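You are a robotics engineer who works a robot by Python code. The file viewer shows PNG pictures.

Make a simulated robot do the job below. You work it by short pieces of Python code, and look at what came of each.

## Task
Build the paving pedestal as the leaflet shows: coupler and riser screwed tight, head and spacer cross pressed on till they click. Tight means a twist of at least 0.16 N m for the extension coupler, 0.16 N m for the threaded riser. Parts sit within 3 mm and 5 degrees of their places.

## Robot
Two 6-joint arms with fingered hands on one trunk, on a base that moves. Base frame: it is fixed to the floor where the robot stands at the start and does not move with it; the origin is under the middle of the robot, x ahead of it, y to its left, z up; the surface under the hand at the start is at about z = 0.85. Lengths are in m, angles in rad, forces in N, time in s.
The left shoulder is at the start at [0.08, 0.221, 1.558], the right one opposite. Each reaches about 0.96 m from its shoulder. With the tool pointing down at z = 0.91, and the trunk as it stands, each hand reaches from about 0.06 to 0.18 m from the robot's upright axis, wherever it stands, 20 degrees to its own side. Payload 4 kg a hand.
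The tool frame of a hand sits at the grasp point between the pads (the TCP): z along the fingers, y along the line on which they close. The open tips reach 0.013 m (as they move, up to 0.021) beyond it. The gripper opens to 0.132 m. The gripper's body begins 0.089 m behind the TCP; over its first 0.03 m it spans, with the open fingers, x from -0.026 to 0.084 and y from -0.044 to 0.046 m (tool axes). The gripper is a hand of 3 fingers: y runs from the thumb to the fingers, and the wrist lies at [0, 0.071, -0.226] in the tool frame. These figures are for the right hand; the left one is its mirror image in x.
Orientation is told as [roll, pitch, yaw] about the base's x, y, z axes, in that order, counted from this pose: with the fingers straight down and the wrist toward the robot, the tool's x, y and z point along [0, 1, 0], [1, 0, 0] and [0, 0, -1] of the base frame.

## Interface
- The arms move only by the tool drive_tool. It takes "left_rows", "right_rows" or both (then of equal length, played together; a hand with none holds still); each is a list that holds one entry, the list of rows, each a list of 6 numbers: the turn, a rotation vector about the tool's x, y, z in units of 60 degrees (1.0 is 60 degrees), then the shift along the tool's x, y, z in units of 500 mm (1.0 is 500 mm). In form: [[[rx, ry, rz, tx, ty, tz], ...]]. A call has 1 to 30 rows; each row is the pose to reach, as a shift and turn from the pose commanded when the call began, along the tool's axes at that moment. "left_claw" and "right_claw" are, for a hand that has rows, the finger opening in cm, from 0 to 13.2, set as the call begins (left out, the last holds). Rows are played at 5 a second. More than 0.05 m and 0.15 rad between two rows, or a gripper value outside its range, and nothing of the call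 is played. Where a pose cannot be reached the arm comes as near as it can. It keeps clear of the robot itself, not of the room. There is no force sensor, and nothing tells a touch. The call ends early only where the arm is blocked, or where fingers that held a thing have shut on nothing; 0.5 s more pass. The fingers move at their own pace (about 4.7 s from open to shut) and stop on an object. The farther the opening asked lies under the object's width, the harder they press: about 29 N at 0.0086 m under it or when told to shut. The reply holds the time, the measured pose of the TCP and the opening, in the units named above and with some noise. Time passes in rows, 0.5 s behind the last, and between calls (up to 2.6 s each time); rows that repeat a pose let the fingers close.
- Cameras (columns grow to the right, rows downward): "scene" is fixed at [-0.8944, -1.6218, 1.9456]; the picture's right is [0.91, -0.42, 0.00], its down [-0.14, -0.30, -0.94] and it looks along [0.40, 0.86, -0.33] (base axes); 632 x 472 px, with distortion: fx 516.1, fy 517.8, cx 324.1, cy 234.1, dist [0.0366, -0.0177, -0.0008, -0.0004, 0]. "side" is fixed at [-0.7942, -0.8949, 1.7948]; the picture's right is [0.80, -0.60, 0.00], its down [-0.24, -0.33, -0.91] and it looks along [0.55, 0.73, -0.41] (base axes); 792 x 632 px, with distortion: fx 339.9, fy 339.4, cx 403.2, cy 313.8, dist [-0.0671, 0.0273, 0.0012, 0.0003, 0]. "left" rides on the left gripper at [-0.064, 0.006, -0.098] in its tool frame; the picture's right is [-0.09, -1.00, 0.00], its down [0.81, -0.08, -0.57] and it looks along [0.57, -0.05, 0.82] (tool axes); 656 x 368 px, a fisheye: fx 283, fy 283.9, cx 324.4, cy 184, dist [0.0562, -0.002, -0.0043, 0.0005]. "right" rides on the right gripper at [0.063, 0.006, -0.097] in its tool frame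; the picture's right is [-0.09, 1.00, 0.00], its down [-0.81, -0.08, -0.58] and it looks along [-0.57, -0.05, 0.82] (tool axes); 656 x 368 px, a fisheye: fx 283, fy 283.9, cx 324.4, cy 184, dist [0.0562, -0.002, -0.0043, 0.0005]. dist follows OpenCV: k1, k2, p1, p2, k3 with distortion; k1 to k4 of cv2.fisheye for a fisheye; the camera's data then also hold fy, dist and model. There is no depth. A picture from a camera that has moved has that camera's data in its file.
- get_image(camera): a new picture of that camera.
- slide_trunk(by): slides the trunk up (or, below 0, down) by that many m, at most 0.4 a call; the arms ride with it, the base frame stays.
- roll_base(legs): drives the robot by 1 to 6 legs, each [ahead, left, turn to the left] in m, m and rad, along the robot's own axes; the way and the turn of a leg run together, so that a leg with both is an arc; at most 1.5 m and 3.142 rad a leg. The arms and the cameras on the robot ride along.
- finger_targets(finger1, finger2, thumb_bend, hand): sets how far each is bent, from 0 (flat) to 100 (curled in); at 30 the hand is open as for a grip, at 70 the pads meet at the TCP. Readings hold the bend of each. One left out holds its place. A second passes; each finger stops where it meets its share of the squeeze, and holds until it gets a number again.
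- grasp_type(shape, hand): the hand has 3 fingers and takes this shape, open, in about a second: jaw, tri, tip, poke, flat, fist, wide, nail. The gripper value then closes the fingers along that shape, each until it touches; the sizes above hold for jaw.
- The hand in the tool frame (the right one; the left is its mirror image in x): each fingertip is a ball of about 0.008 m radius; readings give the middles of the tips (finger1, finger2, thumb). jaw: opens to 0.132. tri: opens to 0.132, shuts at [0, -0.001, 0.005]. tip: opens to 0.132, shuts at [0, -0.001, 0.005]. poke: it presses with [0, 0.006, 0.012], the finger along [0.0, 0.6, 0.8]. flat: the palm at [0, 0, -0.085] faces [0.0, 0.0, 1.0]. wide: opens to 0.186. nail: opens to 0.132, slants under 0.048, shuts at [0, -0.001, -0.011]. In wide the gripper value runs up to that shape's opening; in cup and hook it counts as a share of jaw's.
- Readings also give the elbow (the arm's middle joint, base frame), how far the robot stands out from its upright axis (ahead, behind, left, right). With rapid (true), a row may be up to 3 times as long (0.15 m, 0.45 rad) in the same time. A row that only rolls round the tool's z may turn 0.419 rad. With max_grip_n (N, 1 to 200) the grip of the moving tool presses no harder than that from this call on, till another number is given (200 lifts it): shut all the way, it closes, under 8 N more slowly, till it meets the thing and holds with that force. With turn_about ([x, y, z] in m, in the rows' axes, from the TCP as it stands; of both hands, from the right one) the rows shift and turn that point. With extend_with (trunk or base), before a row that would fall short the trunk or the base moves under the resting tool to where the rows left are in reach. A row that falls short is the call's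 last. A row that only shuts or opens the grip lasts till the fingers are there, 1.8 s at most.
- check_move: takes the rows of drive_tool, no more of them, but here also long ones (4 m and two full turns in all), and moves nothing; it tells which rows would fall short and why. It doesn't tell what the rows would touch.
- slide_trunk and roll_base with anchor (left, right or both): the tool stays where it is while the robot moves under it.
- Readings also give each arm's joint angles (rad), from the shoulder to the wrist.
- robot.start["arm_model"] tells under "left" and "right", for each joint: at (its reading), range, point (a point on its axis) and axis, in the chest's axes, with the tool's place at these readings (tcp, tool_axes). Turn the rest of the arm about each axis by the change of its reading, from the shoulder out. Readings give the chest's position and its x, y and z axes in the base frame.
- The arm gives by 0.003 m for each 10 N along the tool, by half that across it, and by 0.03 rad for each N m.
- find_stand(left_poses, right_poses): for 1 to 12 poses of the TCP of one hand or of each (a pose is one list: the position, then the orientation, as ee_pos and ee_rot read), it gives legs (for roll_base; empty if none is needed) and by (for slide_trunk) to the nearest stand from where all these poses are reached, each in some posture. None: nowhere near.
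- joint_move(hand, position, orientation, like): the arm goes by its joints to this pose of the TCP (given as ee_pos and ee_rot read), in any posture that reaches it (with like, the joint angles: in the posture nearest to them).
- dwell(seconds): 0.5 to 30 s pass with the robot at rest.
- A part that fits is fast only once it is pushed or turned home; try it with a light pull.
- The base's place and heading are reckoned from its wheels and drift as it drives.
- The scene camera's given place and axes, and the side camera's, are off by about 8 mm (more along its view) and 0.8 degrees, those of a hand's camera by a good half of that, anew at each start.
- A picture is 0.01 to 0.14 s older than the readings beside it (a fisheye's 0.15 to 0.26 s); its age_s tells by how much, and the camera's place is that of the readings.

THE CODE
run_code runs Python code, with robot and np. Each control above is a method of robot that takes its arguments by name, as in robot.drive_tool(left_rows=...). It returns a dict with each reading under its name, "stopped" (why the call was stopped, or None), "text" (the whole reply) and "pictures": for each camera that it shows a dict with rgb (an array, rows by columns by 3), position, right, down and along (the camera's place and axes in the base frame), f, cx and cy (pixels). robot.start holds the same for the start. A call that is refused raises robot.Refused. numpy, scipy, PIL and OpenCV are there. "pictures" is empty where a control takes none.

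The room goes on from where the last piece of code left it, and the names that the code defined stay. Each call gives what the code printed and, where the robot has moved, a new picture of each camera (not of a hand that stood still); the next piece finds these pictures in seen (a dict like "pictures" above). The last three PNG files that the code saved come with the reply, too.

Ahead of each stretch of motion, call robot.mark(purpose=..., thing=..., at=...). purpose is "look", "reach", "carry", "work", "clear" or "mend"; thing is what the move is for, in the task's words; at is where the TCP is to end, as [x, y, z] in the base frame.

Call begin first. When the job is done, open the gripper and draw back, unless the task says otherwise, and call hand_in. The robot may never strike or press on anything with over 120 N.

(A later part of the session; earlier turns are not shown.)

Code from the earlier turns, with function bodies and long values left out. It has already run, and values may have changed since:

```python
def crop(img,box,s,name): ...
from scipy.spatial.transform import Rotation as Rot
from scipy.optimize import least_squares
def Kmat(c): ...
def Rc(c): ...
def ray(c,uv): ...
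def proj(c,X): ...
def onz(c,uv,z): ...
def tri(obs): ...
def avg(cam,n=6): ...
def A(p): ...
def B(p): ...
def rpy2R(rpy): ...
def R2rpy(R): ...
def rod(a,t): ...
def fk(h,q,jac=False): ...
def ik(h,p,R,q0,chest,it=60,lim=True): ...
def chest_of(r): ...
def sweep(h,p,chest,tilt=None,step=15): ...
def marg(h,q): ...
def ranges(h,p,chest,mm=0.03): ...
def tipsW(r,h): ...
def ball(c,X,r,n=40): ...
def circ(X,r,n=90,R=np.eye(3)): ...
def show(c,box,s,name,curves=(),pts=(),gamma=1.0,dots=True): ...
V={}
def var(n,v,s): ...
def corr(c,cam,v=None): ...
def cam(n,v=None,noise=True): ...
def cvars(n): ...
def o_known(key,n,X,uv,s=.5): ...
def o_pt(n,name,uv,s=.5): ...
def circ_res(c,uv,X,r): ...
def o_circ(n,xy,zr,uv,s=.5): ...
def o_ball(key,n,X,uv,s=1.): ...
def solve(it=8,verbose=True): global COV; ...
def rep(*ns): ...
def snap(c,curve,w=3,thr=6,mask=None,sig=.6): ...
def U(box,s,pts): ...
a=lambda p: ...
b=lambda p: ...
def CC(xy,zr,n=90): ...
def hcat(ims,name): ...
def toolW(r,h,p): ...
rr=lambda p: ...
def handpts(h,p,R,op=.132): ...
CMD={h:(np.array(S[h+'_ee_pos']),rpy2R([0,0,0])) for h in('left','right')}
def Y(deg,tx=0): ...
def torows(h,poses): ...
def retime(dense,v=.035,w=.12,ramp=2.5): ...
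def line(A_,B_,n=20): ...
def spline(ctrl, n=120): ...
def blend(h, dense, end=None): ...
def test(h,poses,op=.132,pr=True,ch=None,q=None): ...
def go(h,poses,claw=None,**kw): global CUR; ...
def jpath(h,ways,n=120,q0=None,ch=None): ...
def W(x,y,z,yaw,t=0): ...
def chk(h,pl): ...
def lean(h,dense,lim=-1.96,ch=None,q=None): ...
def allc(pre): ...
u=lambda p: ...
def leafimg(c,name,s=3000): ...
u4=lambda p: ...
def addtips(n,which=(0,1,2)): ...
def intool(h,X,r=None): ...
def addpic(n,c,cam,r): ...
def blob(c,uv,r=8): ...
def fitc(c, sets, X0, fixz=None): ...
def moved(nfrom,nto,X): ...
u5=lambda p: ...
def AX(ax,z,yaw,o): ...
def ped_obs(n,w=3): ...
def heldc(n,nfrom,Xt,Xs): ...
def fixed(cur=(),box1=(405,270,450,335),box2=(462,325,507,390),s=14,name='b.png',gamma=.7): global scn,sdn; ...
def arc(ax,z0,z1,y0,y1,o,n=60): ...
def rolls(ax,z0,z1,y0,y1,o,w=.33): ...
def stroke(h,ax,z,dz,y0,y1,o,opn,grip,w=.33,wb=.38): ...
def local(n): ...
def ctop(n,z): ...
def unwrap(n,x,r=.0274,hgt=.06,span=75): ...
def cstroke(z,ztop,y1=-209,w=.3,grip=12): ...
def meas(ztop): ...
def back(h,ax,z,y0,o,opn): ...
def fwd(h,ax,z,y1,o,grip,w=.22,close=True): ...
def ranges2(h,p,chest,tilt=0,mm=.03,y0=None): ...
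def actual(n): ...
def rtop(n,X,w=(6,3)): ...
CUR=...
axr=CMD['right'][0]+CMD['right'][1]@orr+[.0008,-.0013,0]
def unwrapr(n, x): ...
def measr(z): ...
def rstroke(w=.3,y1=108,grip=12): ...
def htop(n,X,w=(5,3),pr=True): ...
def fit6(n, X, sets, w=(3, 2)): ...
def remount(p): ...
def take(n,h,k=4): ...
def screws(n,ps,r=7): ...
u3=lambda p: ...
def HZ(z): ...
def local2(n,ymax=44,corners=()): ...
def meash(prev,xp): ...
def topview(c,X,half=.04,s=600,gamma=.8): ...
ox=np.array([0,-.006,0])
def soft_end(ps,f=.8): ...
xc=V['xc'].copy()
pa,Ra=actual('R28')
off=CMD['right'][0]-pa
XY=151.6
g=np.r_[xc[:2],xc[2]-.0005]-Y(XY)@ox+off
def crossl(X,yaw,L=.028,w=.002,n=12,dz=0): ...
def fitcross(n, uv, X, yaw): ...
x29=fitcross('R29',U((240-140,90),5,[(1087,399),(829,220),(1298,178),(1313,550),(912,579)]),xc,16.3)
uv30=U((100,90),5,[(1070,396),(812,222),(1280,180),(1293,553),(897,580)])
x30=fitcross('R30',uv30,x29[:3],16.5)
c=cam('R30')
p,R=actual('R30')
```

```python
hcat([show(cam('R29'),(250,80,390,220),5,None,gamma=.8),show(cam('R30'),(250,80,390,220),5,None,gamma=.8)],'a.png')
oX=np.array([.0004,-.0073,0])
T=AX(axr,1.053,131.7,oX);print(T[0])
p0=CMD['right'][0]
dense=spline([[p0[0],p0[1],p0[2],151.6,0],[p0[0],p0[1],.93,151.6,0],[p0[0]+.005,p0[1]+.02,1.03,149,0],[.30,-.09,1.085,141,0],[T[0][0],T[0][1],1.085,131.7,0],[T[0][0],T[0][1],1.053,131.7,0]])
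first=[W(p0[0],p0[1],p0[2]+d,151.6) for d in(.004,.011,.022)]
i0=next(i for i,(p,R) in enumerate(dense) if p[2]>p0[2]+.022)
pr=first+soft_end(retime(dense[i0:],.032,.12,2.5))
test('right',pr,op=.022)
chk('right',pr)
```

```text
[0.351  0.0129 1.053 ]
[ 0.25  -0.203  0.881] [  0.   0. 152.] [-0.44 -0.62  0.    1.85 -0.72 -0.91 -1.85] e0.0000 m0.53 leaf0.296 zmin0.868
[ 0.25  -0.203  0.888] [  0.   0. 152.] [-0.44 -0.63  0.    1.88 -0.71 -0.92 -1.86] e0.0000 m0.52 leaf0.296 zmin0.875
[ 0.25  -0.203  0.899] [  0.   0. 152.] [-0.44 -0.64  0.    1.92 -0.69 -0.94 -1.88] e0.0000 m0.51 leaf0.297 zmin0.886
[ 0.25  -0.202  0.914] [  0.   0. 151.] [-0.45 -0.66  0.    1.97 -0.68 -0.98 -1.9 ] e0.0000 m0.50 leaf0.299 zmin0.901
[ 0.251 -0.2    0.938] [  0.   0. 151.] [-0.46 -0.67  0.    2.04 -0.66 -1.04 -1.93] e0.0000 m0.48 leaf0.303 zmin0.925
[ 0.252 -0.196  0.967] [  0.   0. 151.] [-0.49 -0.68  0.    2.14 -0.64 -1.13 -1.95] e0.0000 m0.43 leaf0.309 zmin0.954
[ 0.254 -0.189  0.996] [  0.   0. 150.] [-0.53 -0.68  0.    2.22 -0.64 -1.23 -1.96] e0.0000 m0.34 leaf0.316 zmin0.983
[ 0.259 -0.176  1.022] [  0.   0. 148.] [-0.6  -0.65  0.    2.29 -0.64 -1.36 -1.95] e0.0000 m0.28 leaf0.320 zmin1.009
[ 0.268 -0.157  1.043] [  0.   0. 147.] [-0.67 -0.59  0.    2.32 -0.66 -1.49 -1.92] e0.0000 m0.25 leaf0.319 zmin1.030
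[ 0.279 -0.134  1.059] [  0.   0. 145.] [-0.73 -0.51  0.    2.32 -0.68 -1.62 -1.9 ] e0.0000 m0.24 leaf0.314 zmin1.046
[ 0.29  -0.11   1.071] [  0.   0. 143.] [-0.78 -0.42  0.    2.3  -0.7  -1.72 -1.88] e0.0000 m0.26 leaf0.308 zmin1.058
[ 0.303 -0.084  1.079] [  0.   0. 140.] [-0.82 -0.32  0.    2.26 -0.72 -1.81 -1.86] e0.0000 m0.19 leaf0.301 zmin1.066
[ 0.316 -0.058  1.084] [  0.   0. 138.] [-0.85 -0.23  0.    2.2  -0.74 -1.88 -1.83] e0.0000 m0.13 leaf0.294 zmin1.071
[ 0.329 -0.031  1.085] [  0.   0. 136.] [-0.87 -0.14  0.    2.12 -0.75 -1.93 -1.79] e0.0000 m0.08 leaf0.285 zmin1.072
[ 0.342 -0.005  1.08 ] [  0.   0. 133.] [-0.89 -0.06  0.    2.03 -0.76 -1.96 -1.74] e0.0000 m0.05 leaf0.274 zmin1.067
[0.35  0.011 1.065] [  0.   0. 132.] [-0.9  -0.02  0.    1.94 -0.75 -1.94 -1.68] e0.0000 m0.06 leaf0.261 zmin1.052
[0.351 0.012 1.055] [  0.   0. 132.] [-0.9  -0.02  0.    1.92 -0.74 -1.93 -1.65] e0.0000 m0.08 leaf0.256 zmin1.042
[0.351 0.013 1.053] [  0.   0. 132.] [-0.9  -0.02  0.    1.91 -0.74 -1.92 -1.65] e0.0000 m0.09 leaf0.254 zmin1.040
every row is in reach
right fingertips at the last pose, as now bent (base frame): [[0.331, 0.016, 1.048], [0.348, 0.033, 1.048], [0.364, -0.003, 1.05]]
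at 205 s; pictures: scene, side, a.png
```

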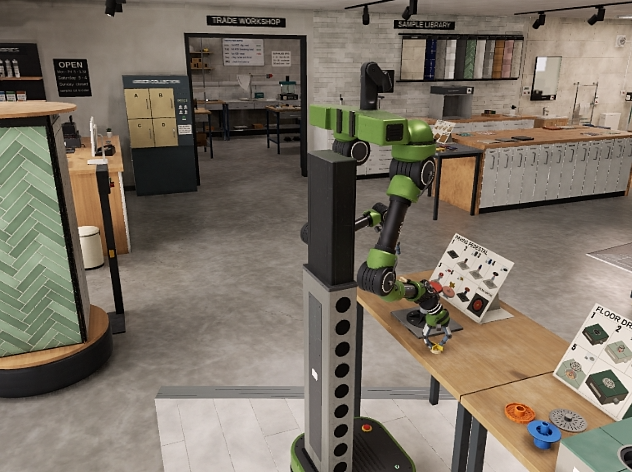

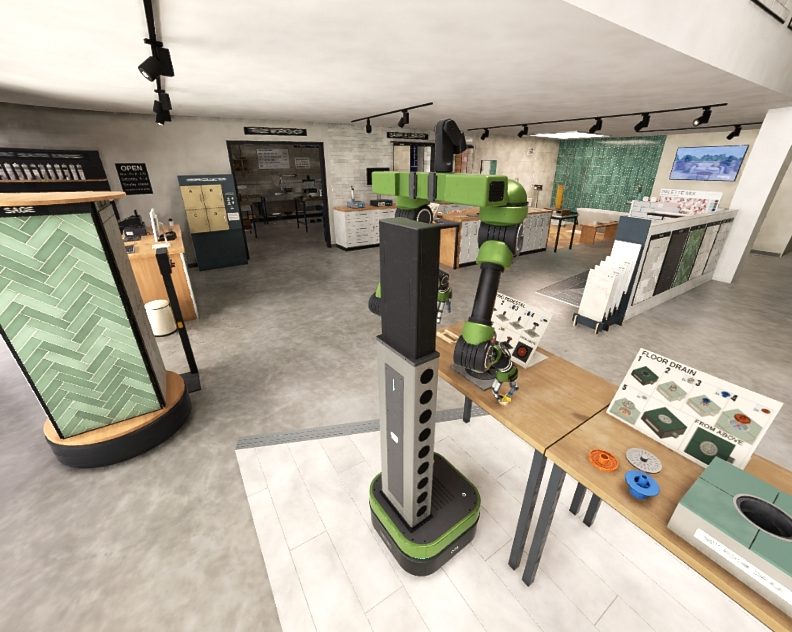

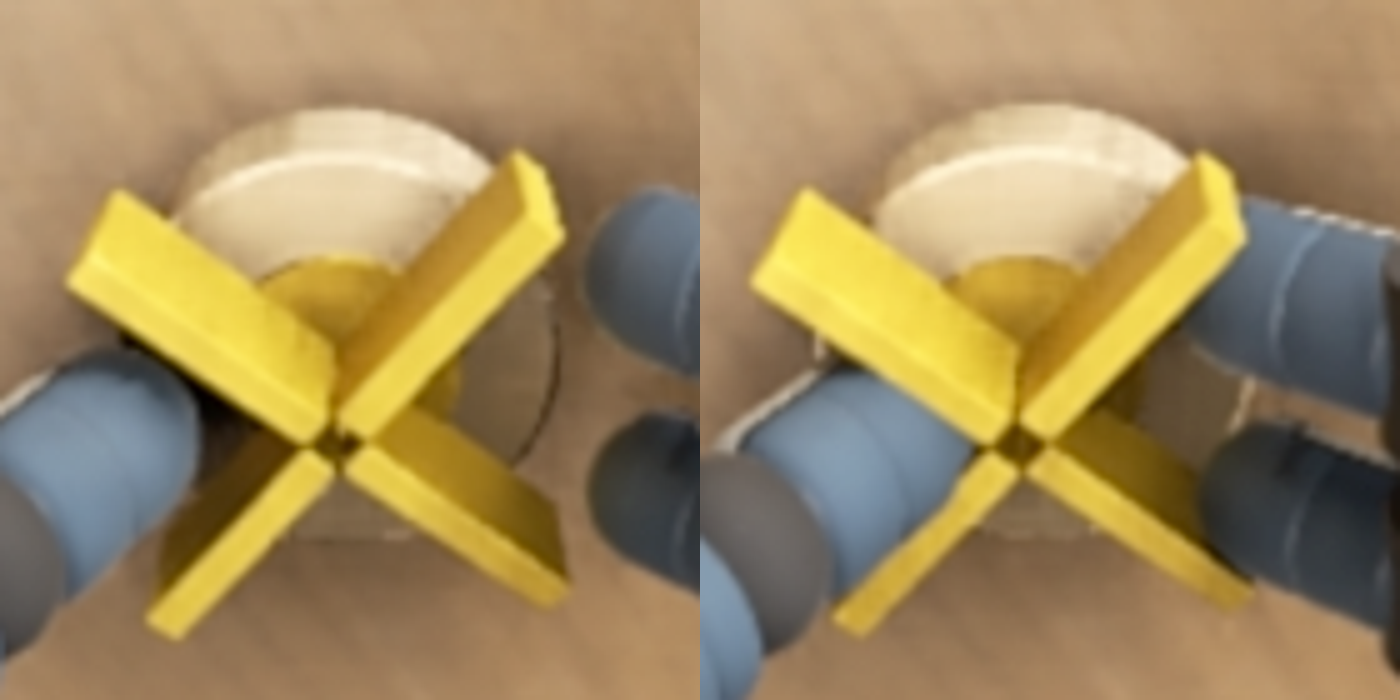

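```python
robot.mark(purpose='carry',thing='spacer cross',at=[float(T[0][0]),float(T[0][1]),1.034])
r=go('right',pr)
c=take('R31','right');cl=take('L31','left')
show(c,(130,0,530,300),4,'a.png',gamma=.75)
show(cl,(185,250,325,360),10,'b.png',gamma=.75)
```

```text
t 209.4 stopped None pos [0.3498, 0.0114, 1.0525] rpy [ -0.1  -0.2 131.7] err mm [-1.2 -1.5 -0.5] mrad [ 2.9  1.2 -0.6] open 0.0218 [[0.012, 0.0159, 0.0032], [-0.0119, 0.0157, 0.005], [0.0003, -0.019, 0.0025]] q [-0.908, -0.038, 0.0, 1.916, -0.735, -1.918, -1.637] chest [0.0009, 0.0009, 1.5873]
at 209 s; pictures: scene, right, side, a.png, b.png
```

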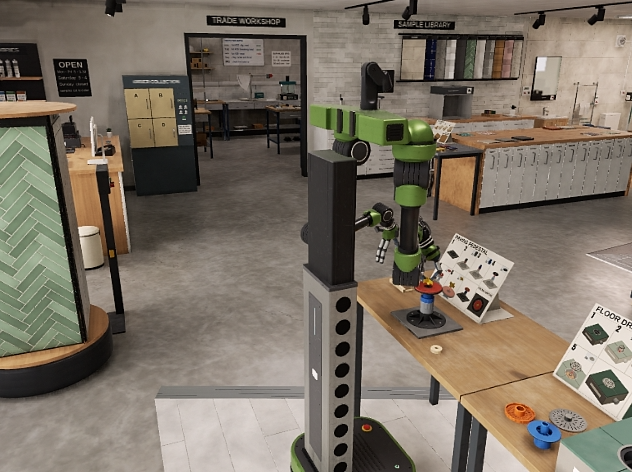

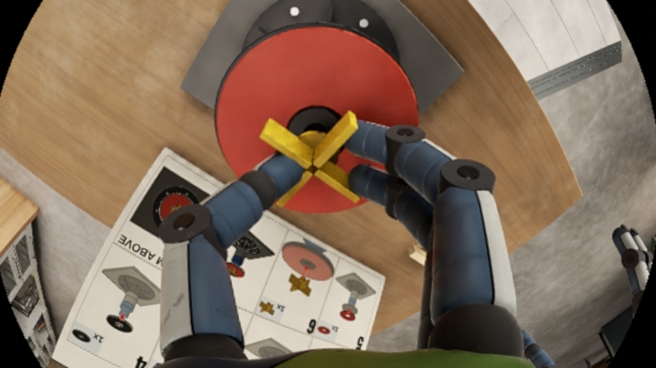

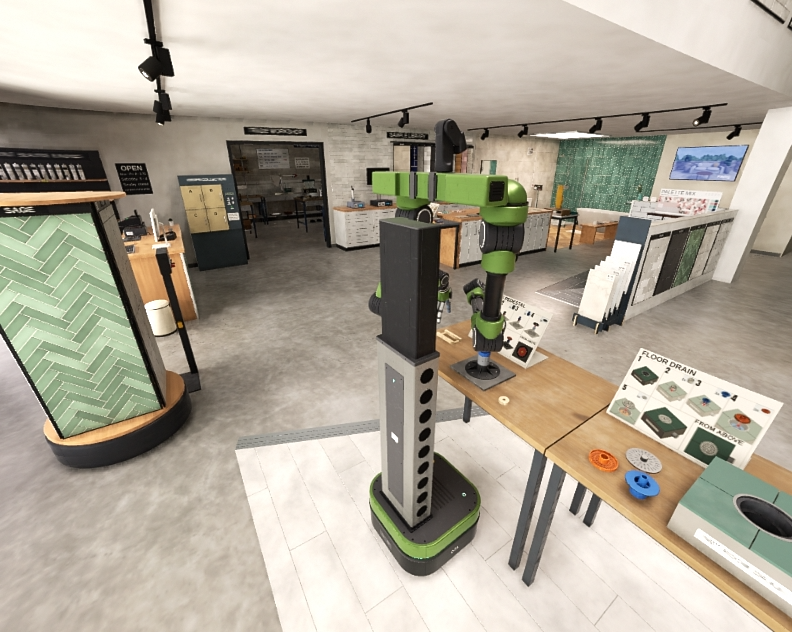

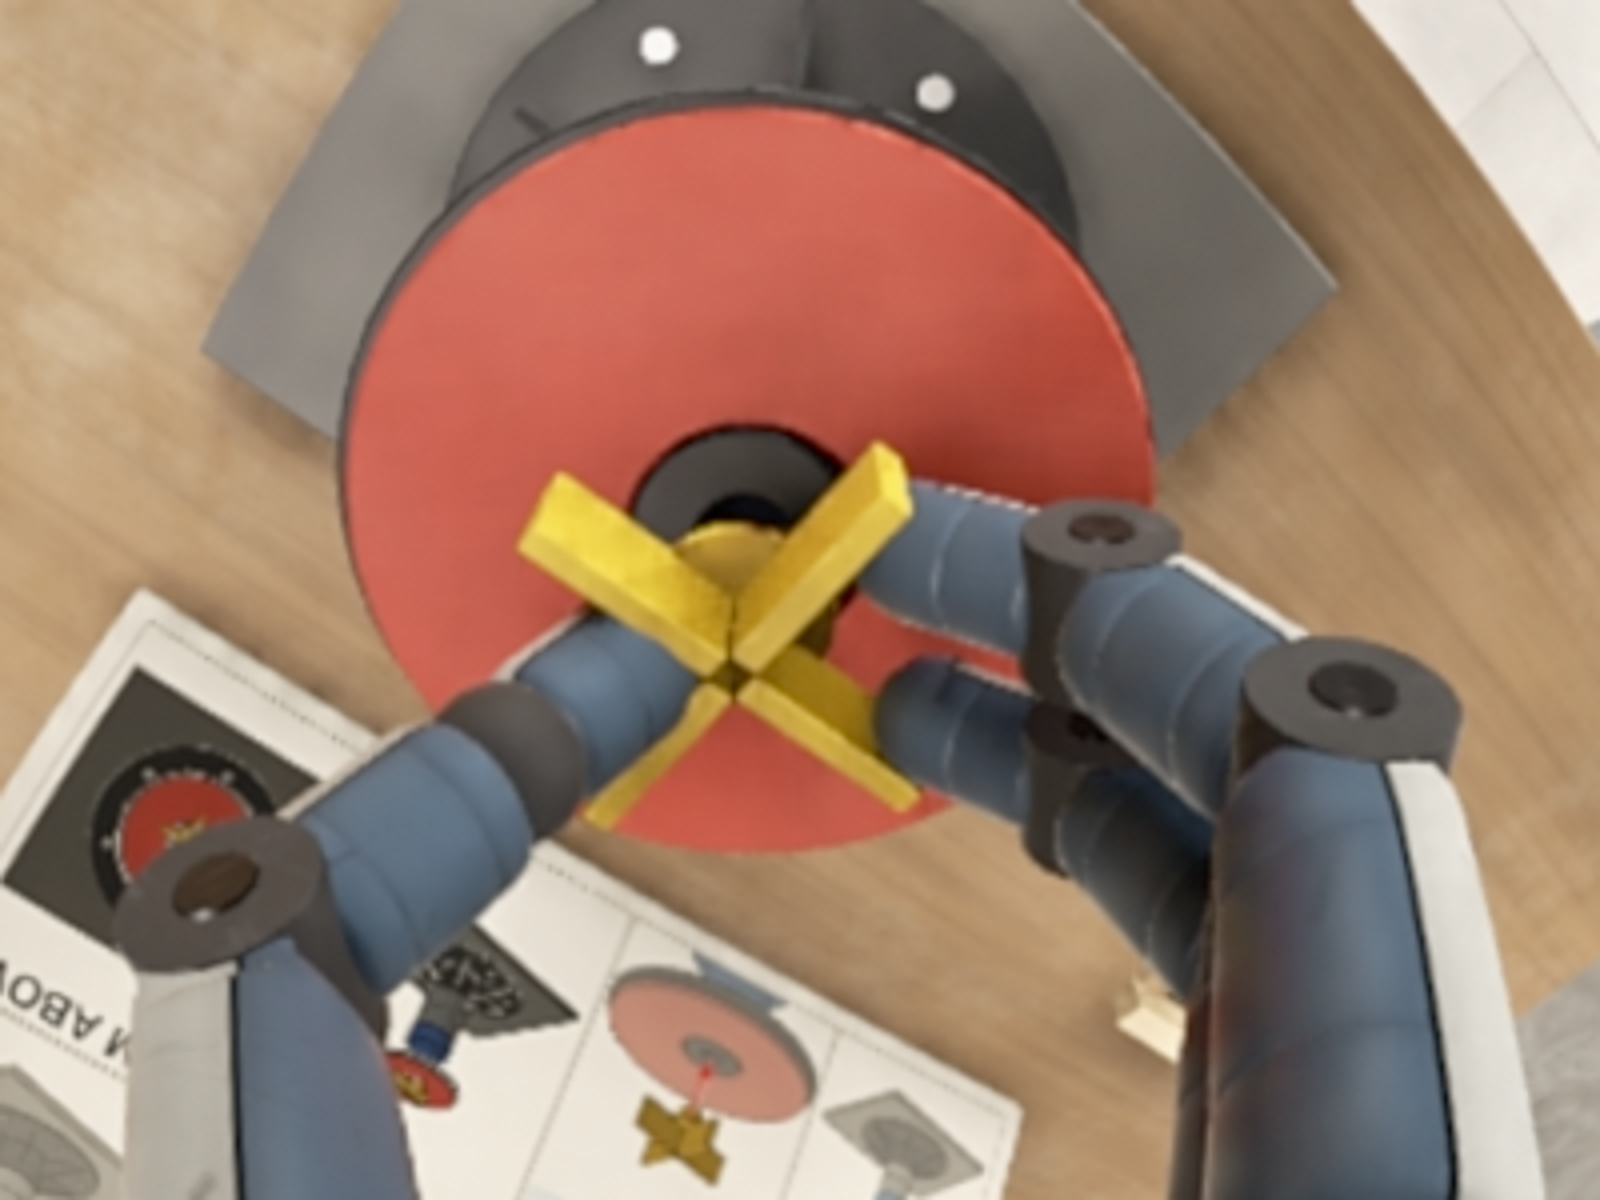

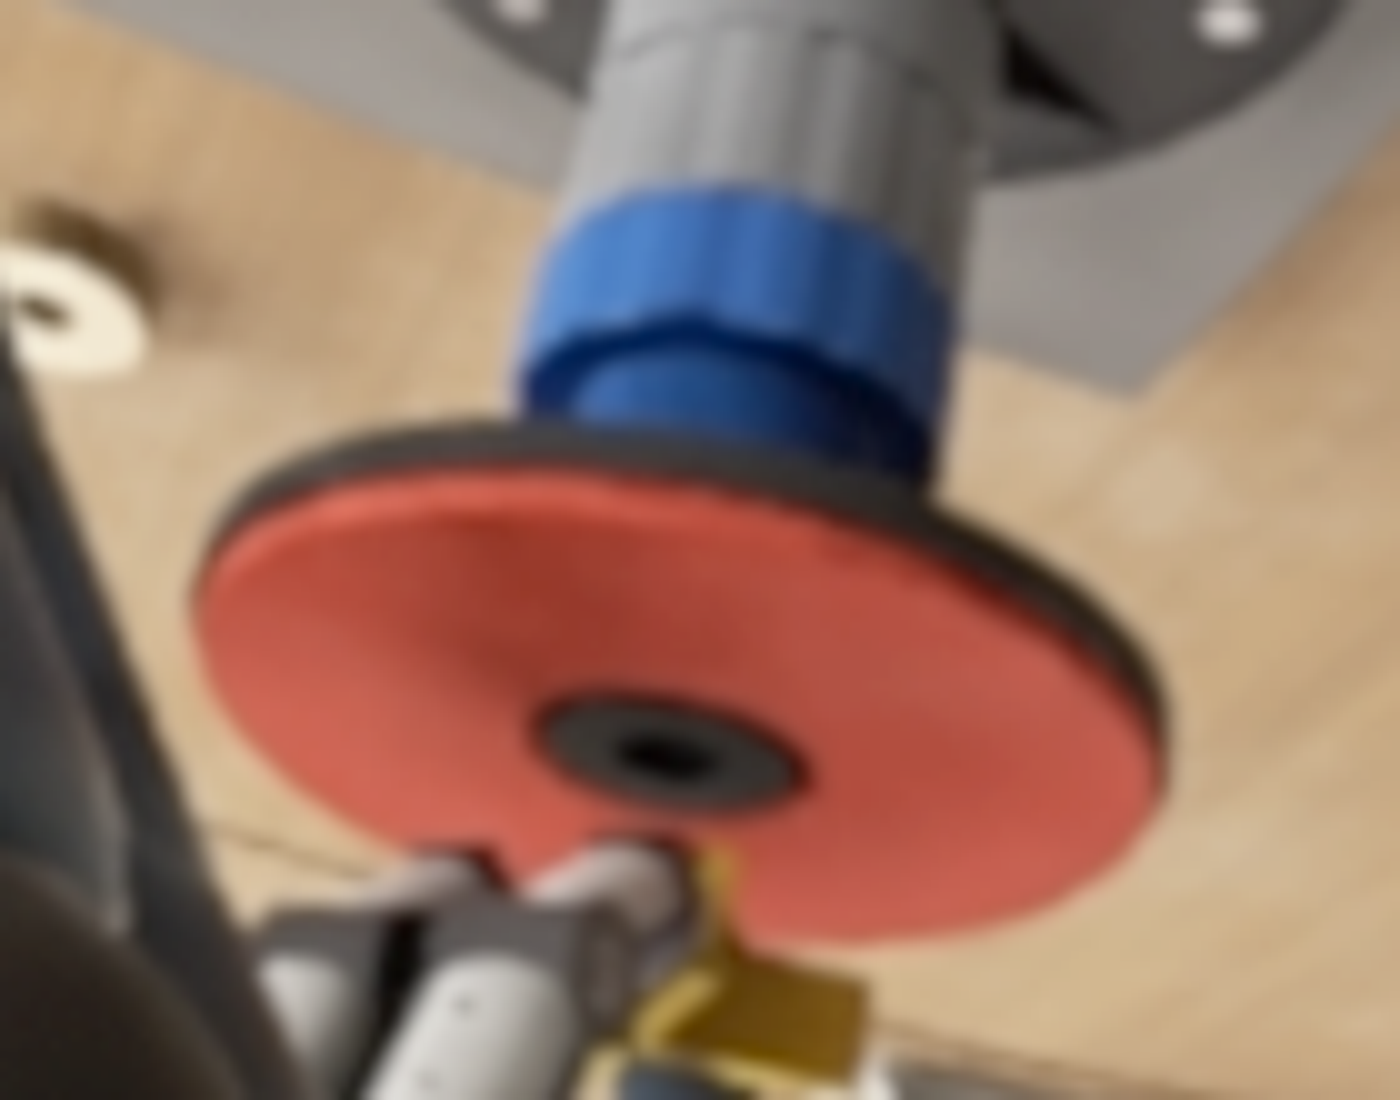

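```python
local2('R31',44)
c=cam('R31')
xp=fit6('R31',[.3544,.0071,1.0153],[(0,.0585,lambda x,y:(y<120)|((x<245)&(y<175))|((y>203)&(x>285)&(x<355))),(0,.0172,lambda x,y:y<120)])
show(c,(250,95,375,215),10,'a.png',gamma=.8)
show(cam('R30'),(250,95,375,215),10,'c.png',gamma=.8)
fixed(box1=(405,255,455,315),box2=(460,310,510,370))
```

```text
local2 2 30 [23, 26, 4, 3] [ 0.2804  1.5713 -0.7211  1.288  -1.0556 -1.8219]
R31 centre [0.3543 0.0079 1.0155] tilt deg [-0.87 -0.55] rms 0.47
at 209 s; pictures: a.png, c.png, b.png
```

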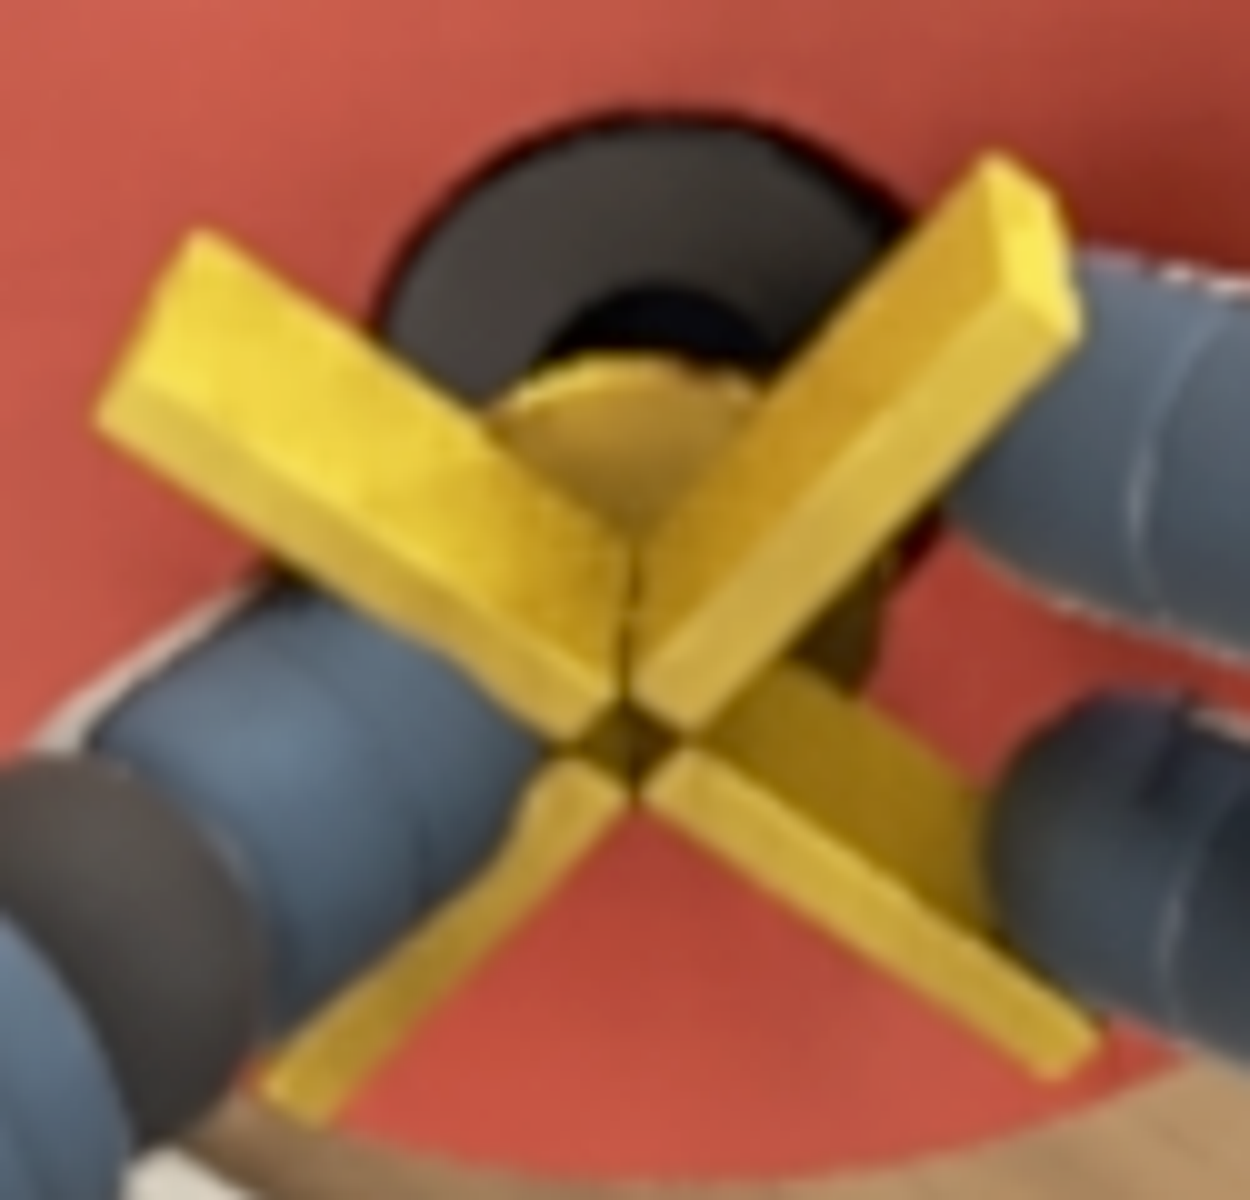

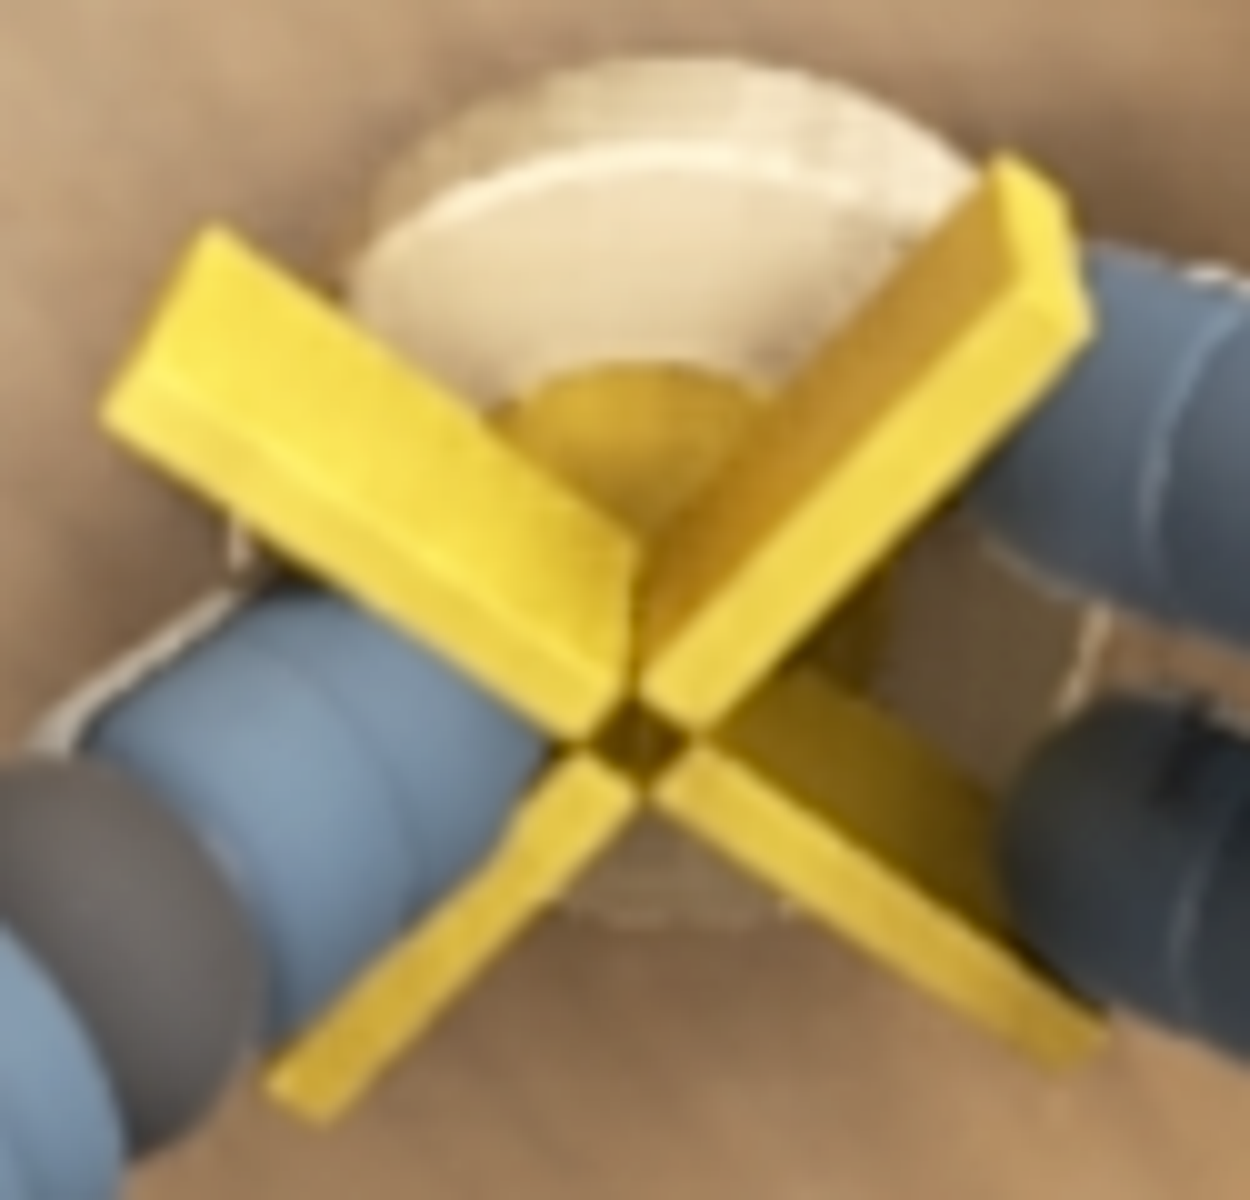

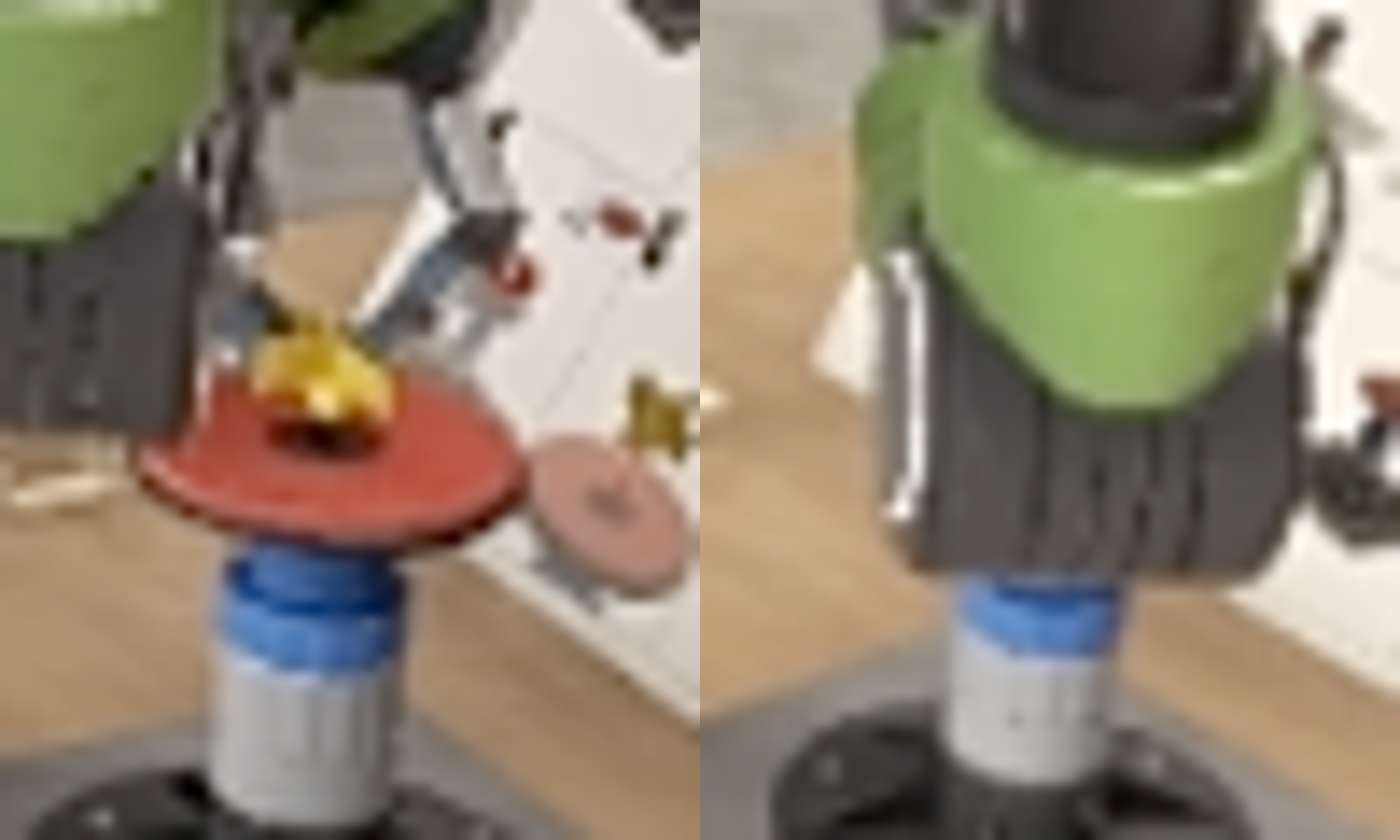

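```python
uv31=U((250,95),10,[(629,745),(118,393),(1047,310),(1079,1065),(288,1109)])
x31=fitcross('R31',uv31,[.3545,.007,1.053],-3.3)
c=cam('R31')
xh=fit6('R31',[.3544,.0075,1.0164],[(-.0011,.0585,lambda x,y:(y<120)|((x<245)&(y<175))|((y>203)&(x>285)&(x<355))),(0,.0066,lambda x,y:y<128.5)],w=(2,1))
hs=snap(c,circ([.3544,.0075,1.0164],.0066,80),2,thr=3,mask=lambda x,y:y<128.8);print(len(hs))
s=least_squares(lambda x:circ_res(c,hs,np.r_[x,1.0164],.0066),[.3544,.0075]);print('hole',s.x,np.std(s.fun))
ds=snap(c,circ(x31[:3]-[0,0,.015],.0135,80),2,thr=3,mask=lambda x,y:y<134);print(len(ds))
show(c,(250,95,375,215),10,'a.png',[crossl(x31[:3],np.degrees(x31[3])),crossl(x31[:3],np.degrees(x31[3]),dz=-.015),circ(np.r_[s.x,1.0164],.0066,40),circ(np.r_[s.x,1.0164],.0158,60),circ(x31[:3]-[0,0,.015],.013,60)],gamma=.8)
cl=cam('L31')
xl=fit6('L31',[.3544,.0071,1.0153],[(0,.0585,lambda x,y:(y<330)|(x>262)),(0,.0172,lambda x,y:True)],w=(4,3,2))
off=xl[:3]-xp[:3]
X=x31[:3]+off
show(cl,(220,305,290,368),18,'b.png',[crossl(X,np.degrees(x31[3])),crossl(X,np.degrees(x31[3]),dz=-.015),circ(xl[:3]+[0,0,.0011],.0066,40),circ(X-[0,0,.027],.006,30),circ(X-[0,0,.015],.013,60)],gamma=.7)
print(actual('R31'))
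```

```text
R31 cross [0.3551 0.0071 1.0527] yaw -3.21 tilt [1.3 0.8] rms 0.34
R31 centre [0.3543 0.0079 1.016 ] tilt deg [-0.25 -0.72] rms 0.24
24
hole [0.354  0.0069] 0.15972867314601893
2
L31 centre [0.3531 0.0075 1.0151] tilt deg [-1.05 -1.13] rms 0.65
(array([0.3501, 0.013 , 1.0518]), array([[-0.7482, -0.6634, -0.0002],
       [-0.6634,  0.7482,  0.0042],
       [-0.0026,  0.0033, -1.    ]]))
at 209 s; pictures: a.png, b.png
```

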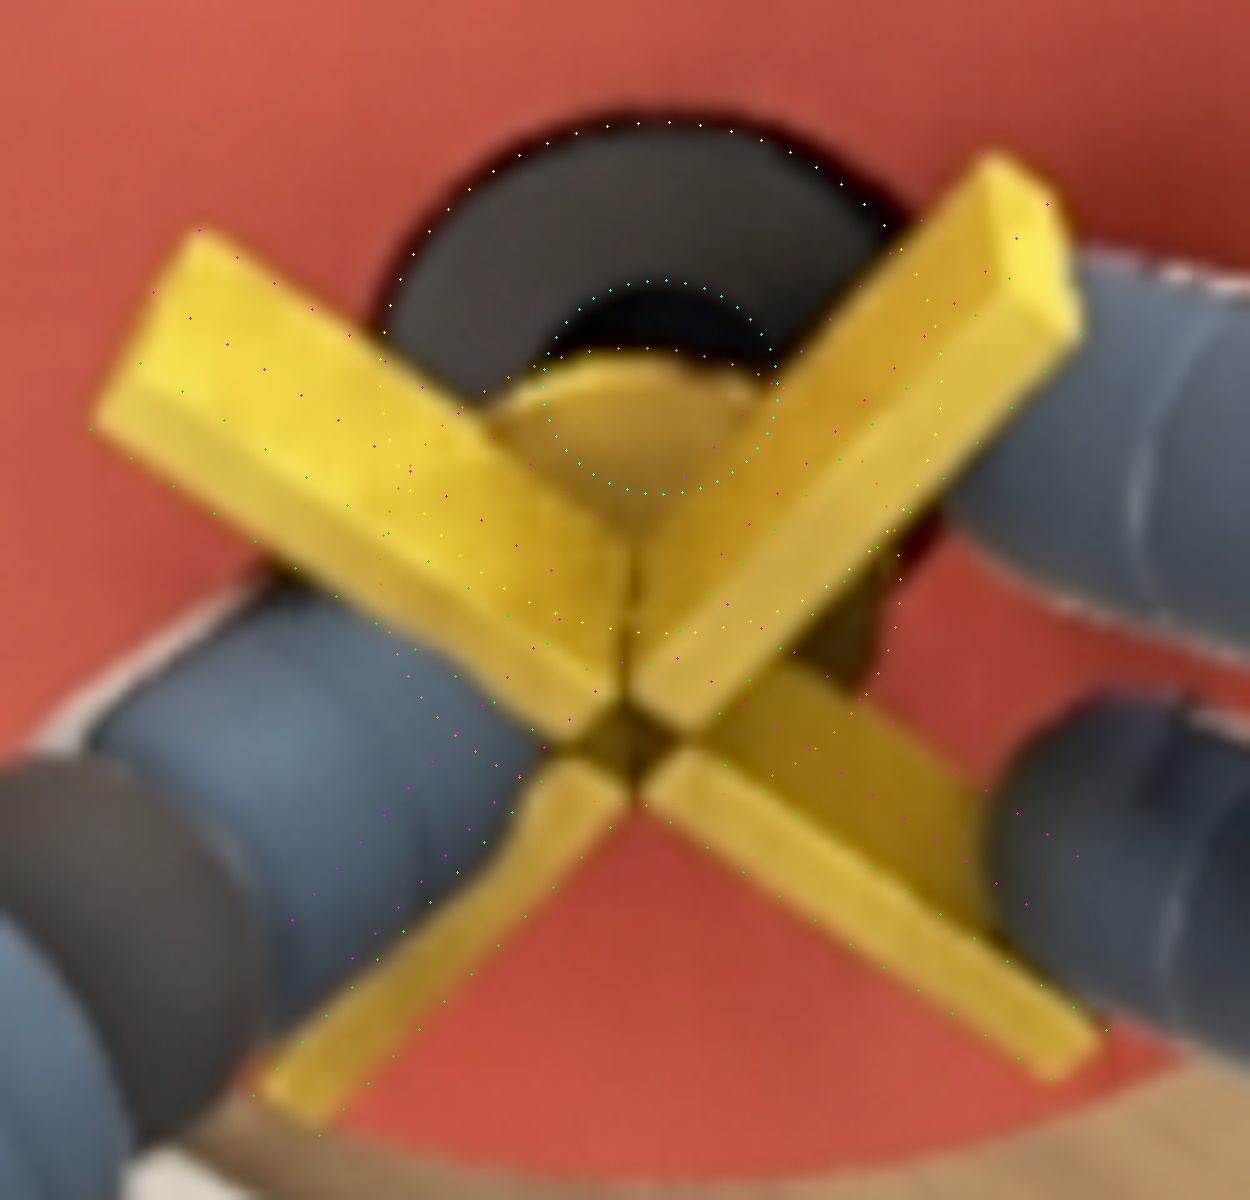

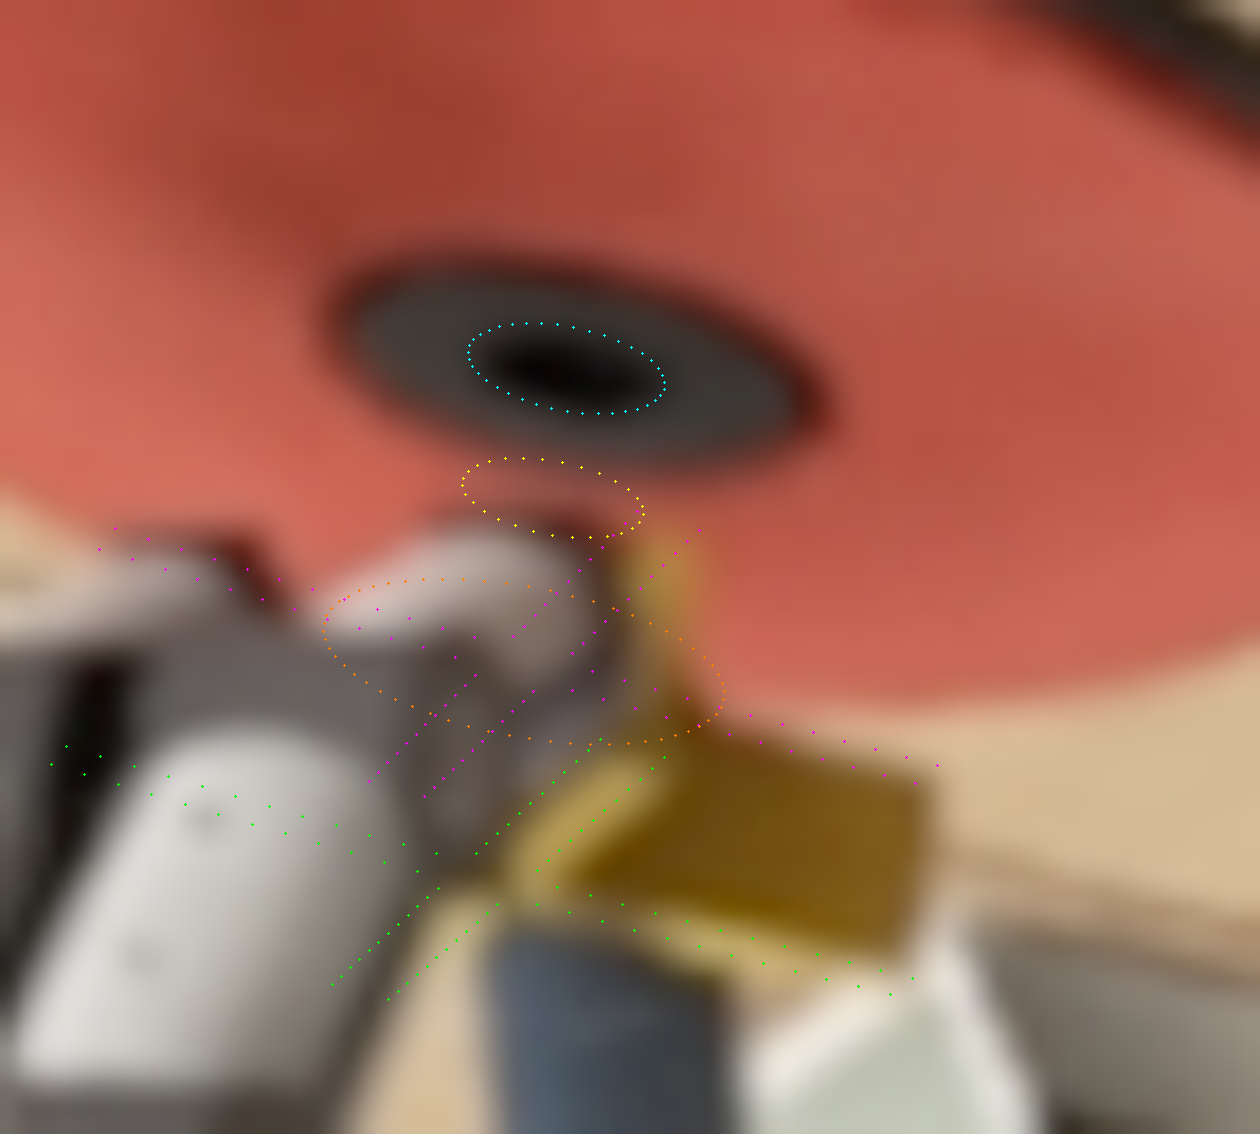

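```python
P=CMD['right'][0]+[-.0008,0,0]
robot.mark(purpose='carry',thing='spacer cross',at=[float(P[0]),float(P[1]),1.0345])
r=go('right',[W(P[0],P[1],z,131.7) for z in(1.049,1.0445,1.041,1.038,1.036,1.0348,1.0345)])
c=take('R32','right');cl=take('L32','left')
local2('R32',44)
xp=fit6('R32',[.3544,.0071,1.0153],[(0,.0585,lambda x,y:(y<120)|((x<235)&(y<185))|((y>213)&(x>275)&(x<365))),(0,.0172,lambda x,y:y<135)])
show(c,(250,95,375,215),10,'a.png',gamma=.8)
show(cl,(220,295,290,358),18,'b.png',gamma=.7)
```

```text
t 211.0 stopped None pos [0.3495, 0.0126, 1.0357] rpy [ -0.1  -0.2 131.7] err mm [-0.7 -0.3  1.2] mrad [ 2.9  1.2 -0.6] open 0.0218 [[0.012, 0.0159, 0.0032], [-0.0119, 0.0157, 0.005], [0.0003, -0.019, 0.0025]] q [-0.908, -0.047, 0.0, 1.874, -0.723, -1.878, -1.599] chest [0.001, 0.001, 1.5873]
local2 2 30 [22, 26, 3, 4] [ 0.084  -0.122  -1.5503  0.0529 -0.7968 -1.8544]
R32 centre [0.3544 0.0081 1.0155] tilt deg [-0.71 -0.69] rms 0.48
at 211 s; pictures: scene, right, side, a.png, b.png
```

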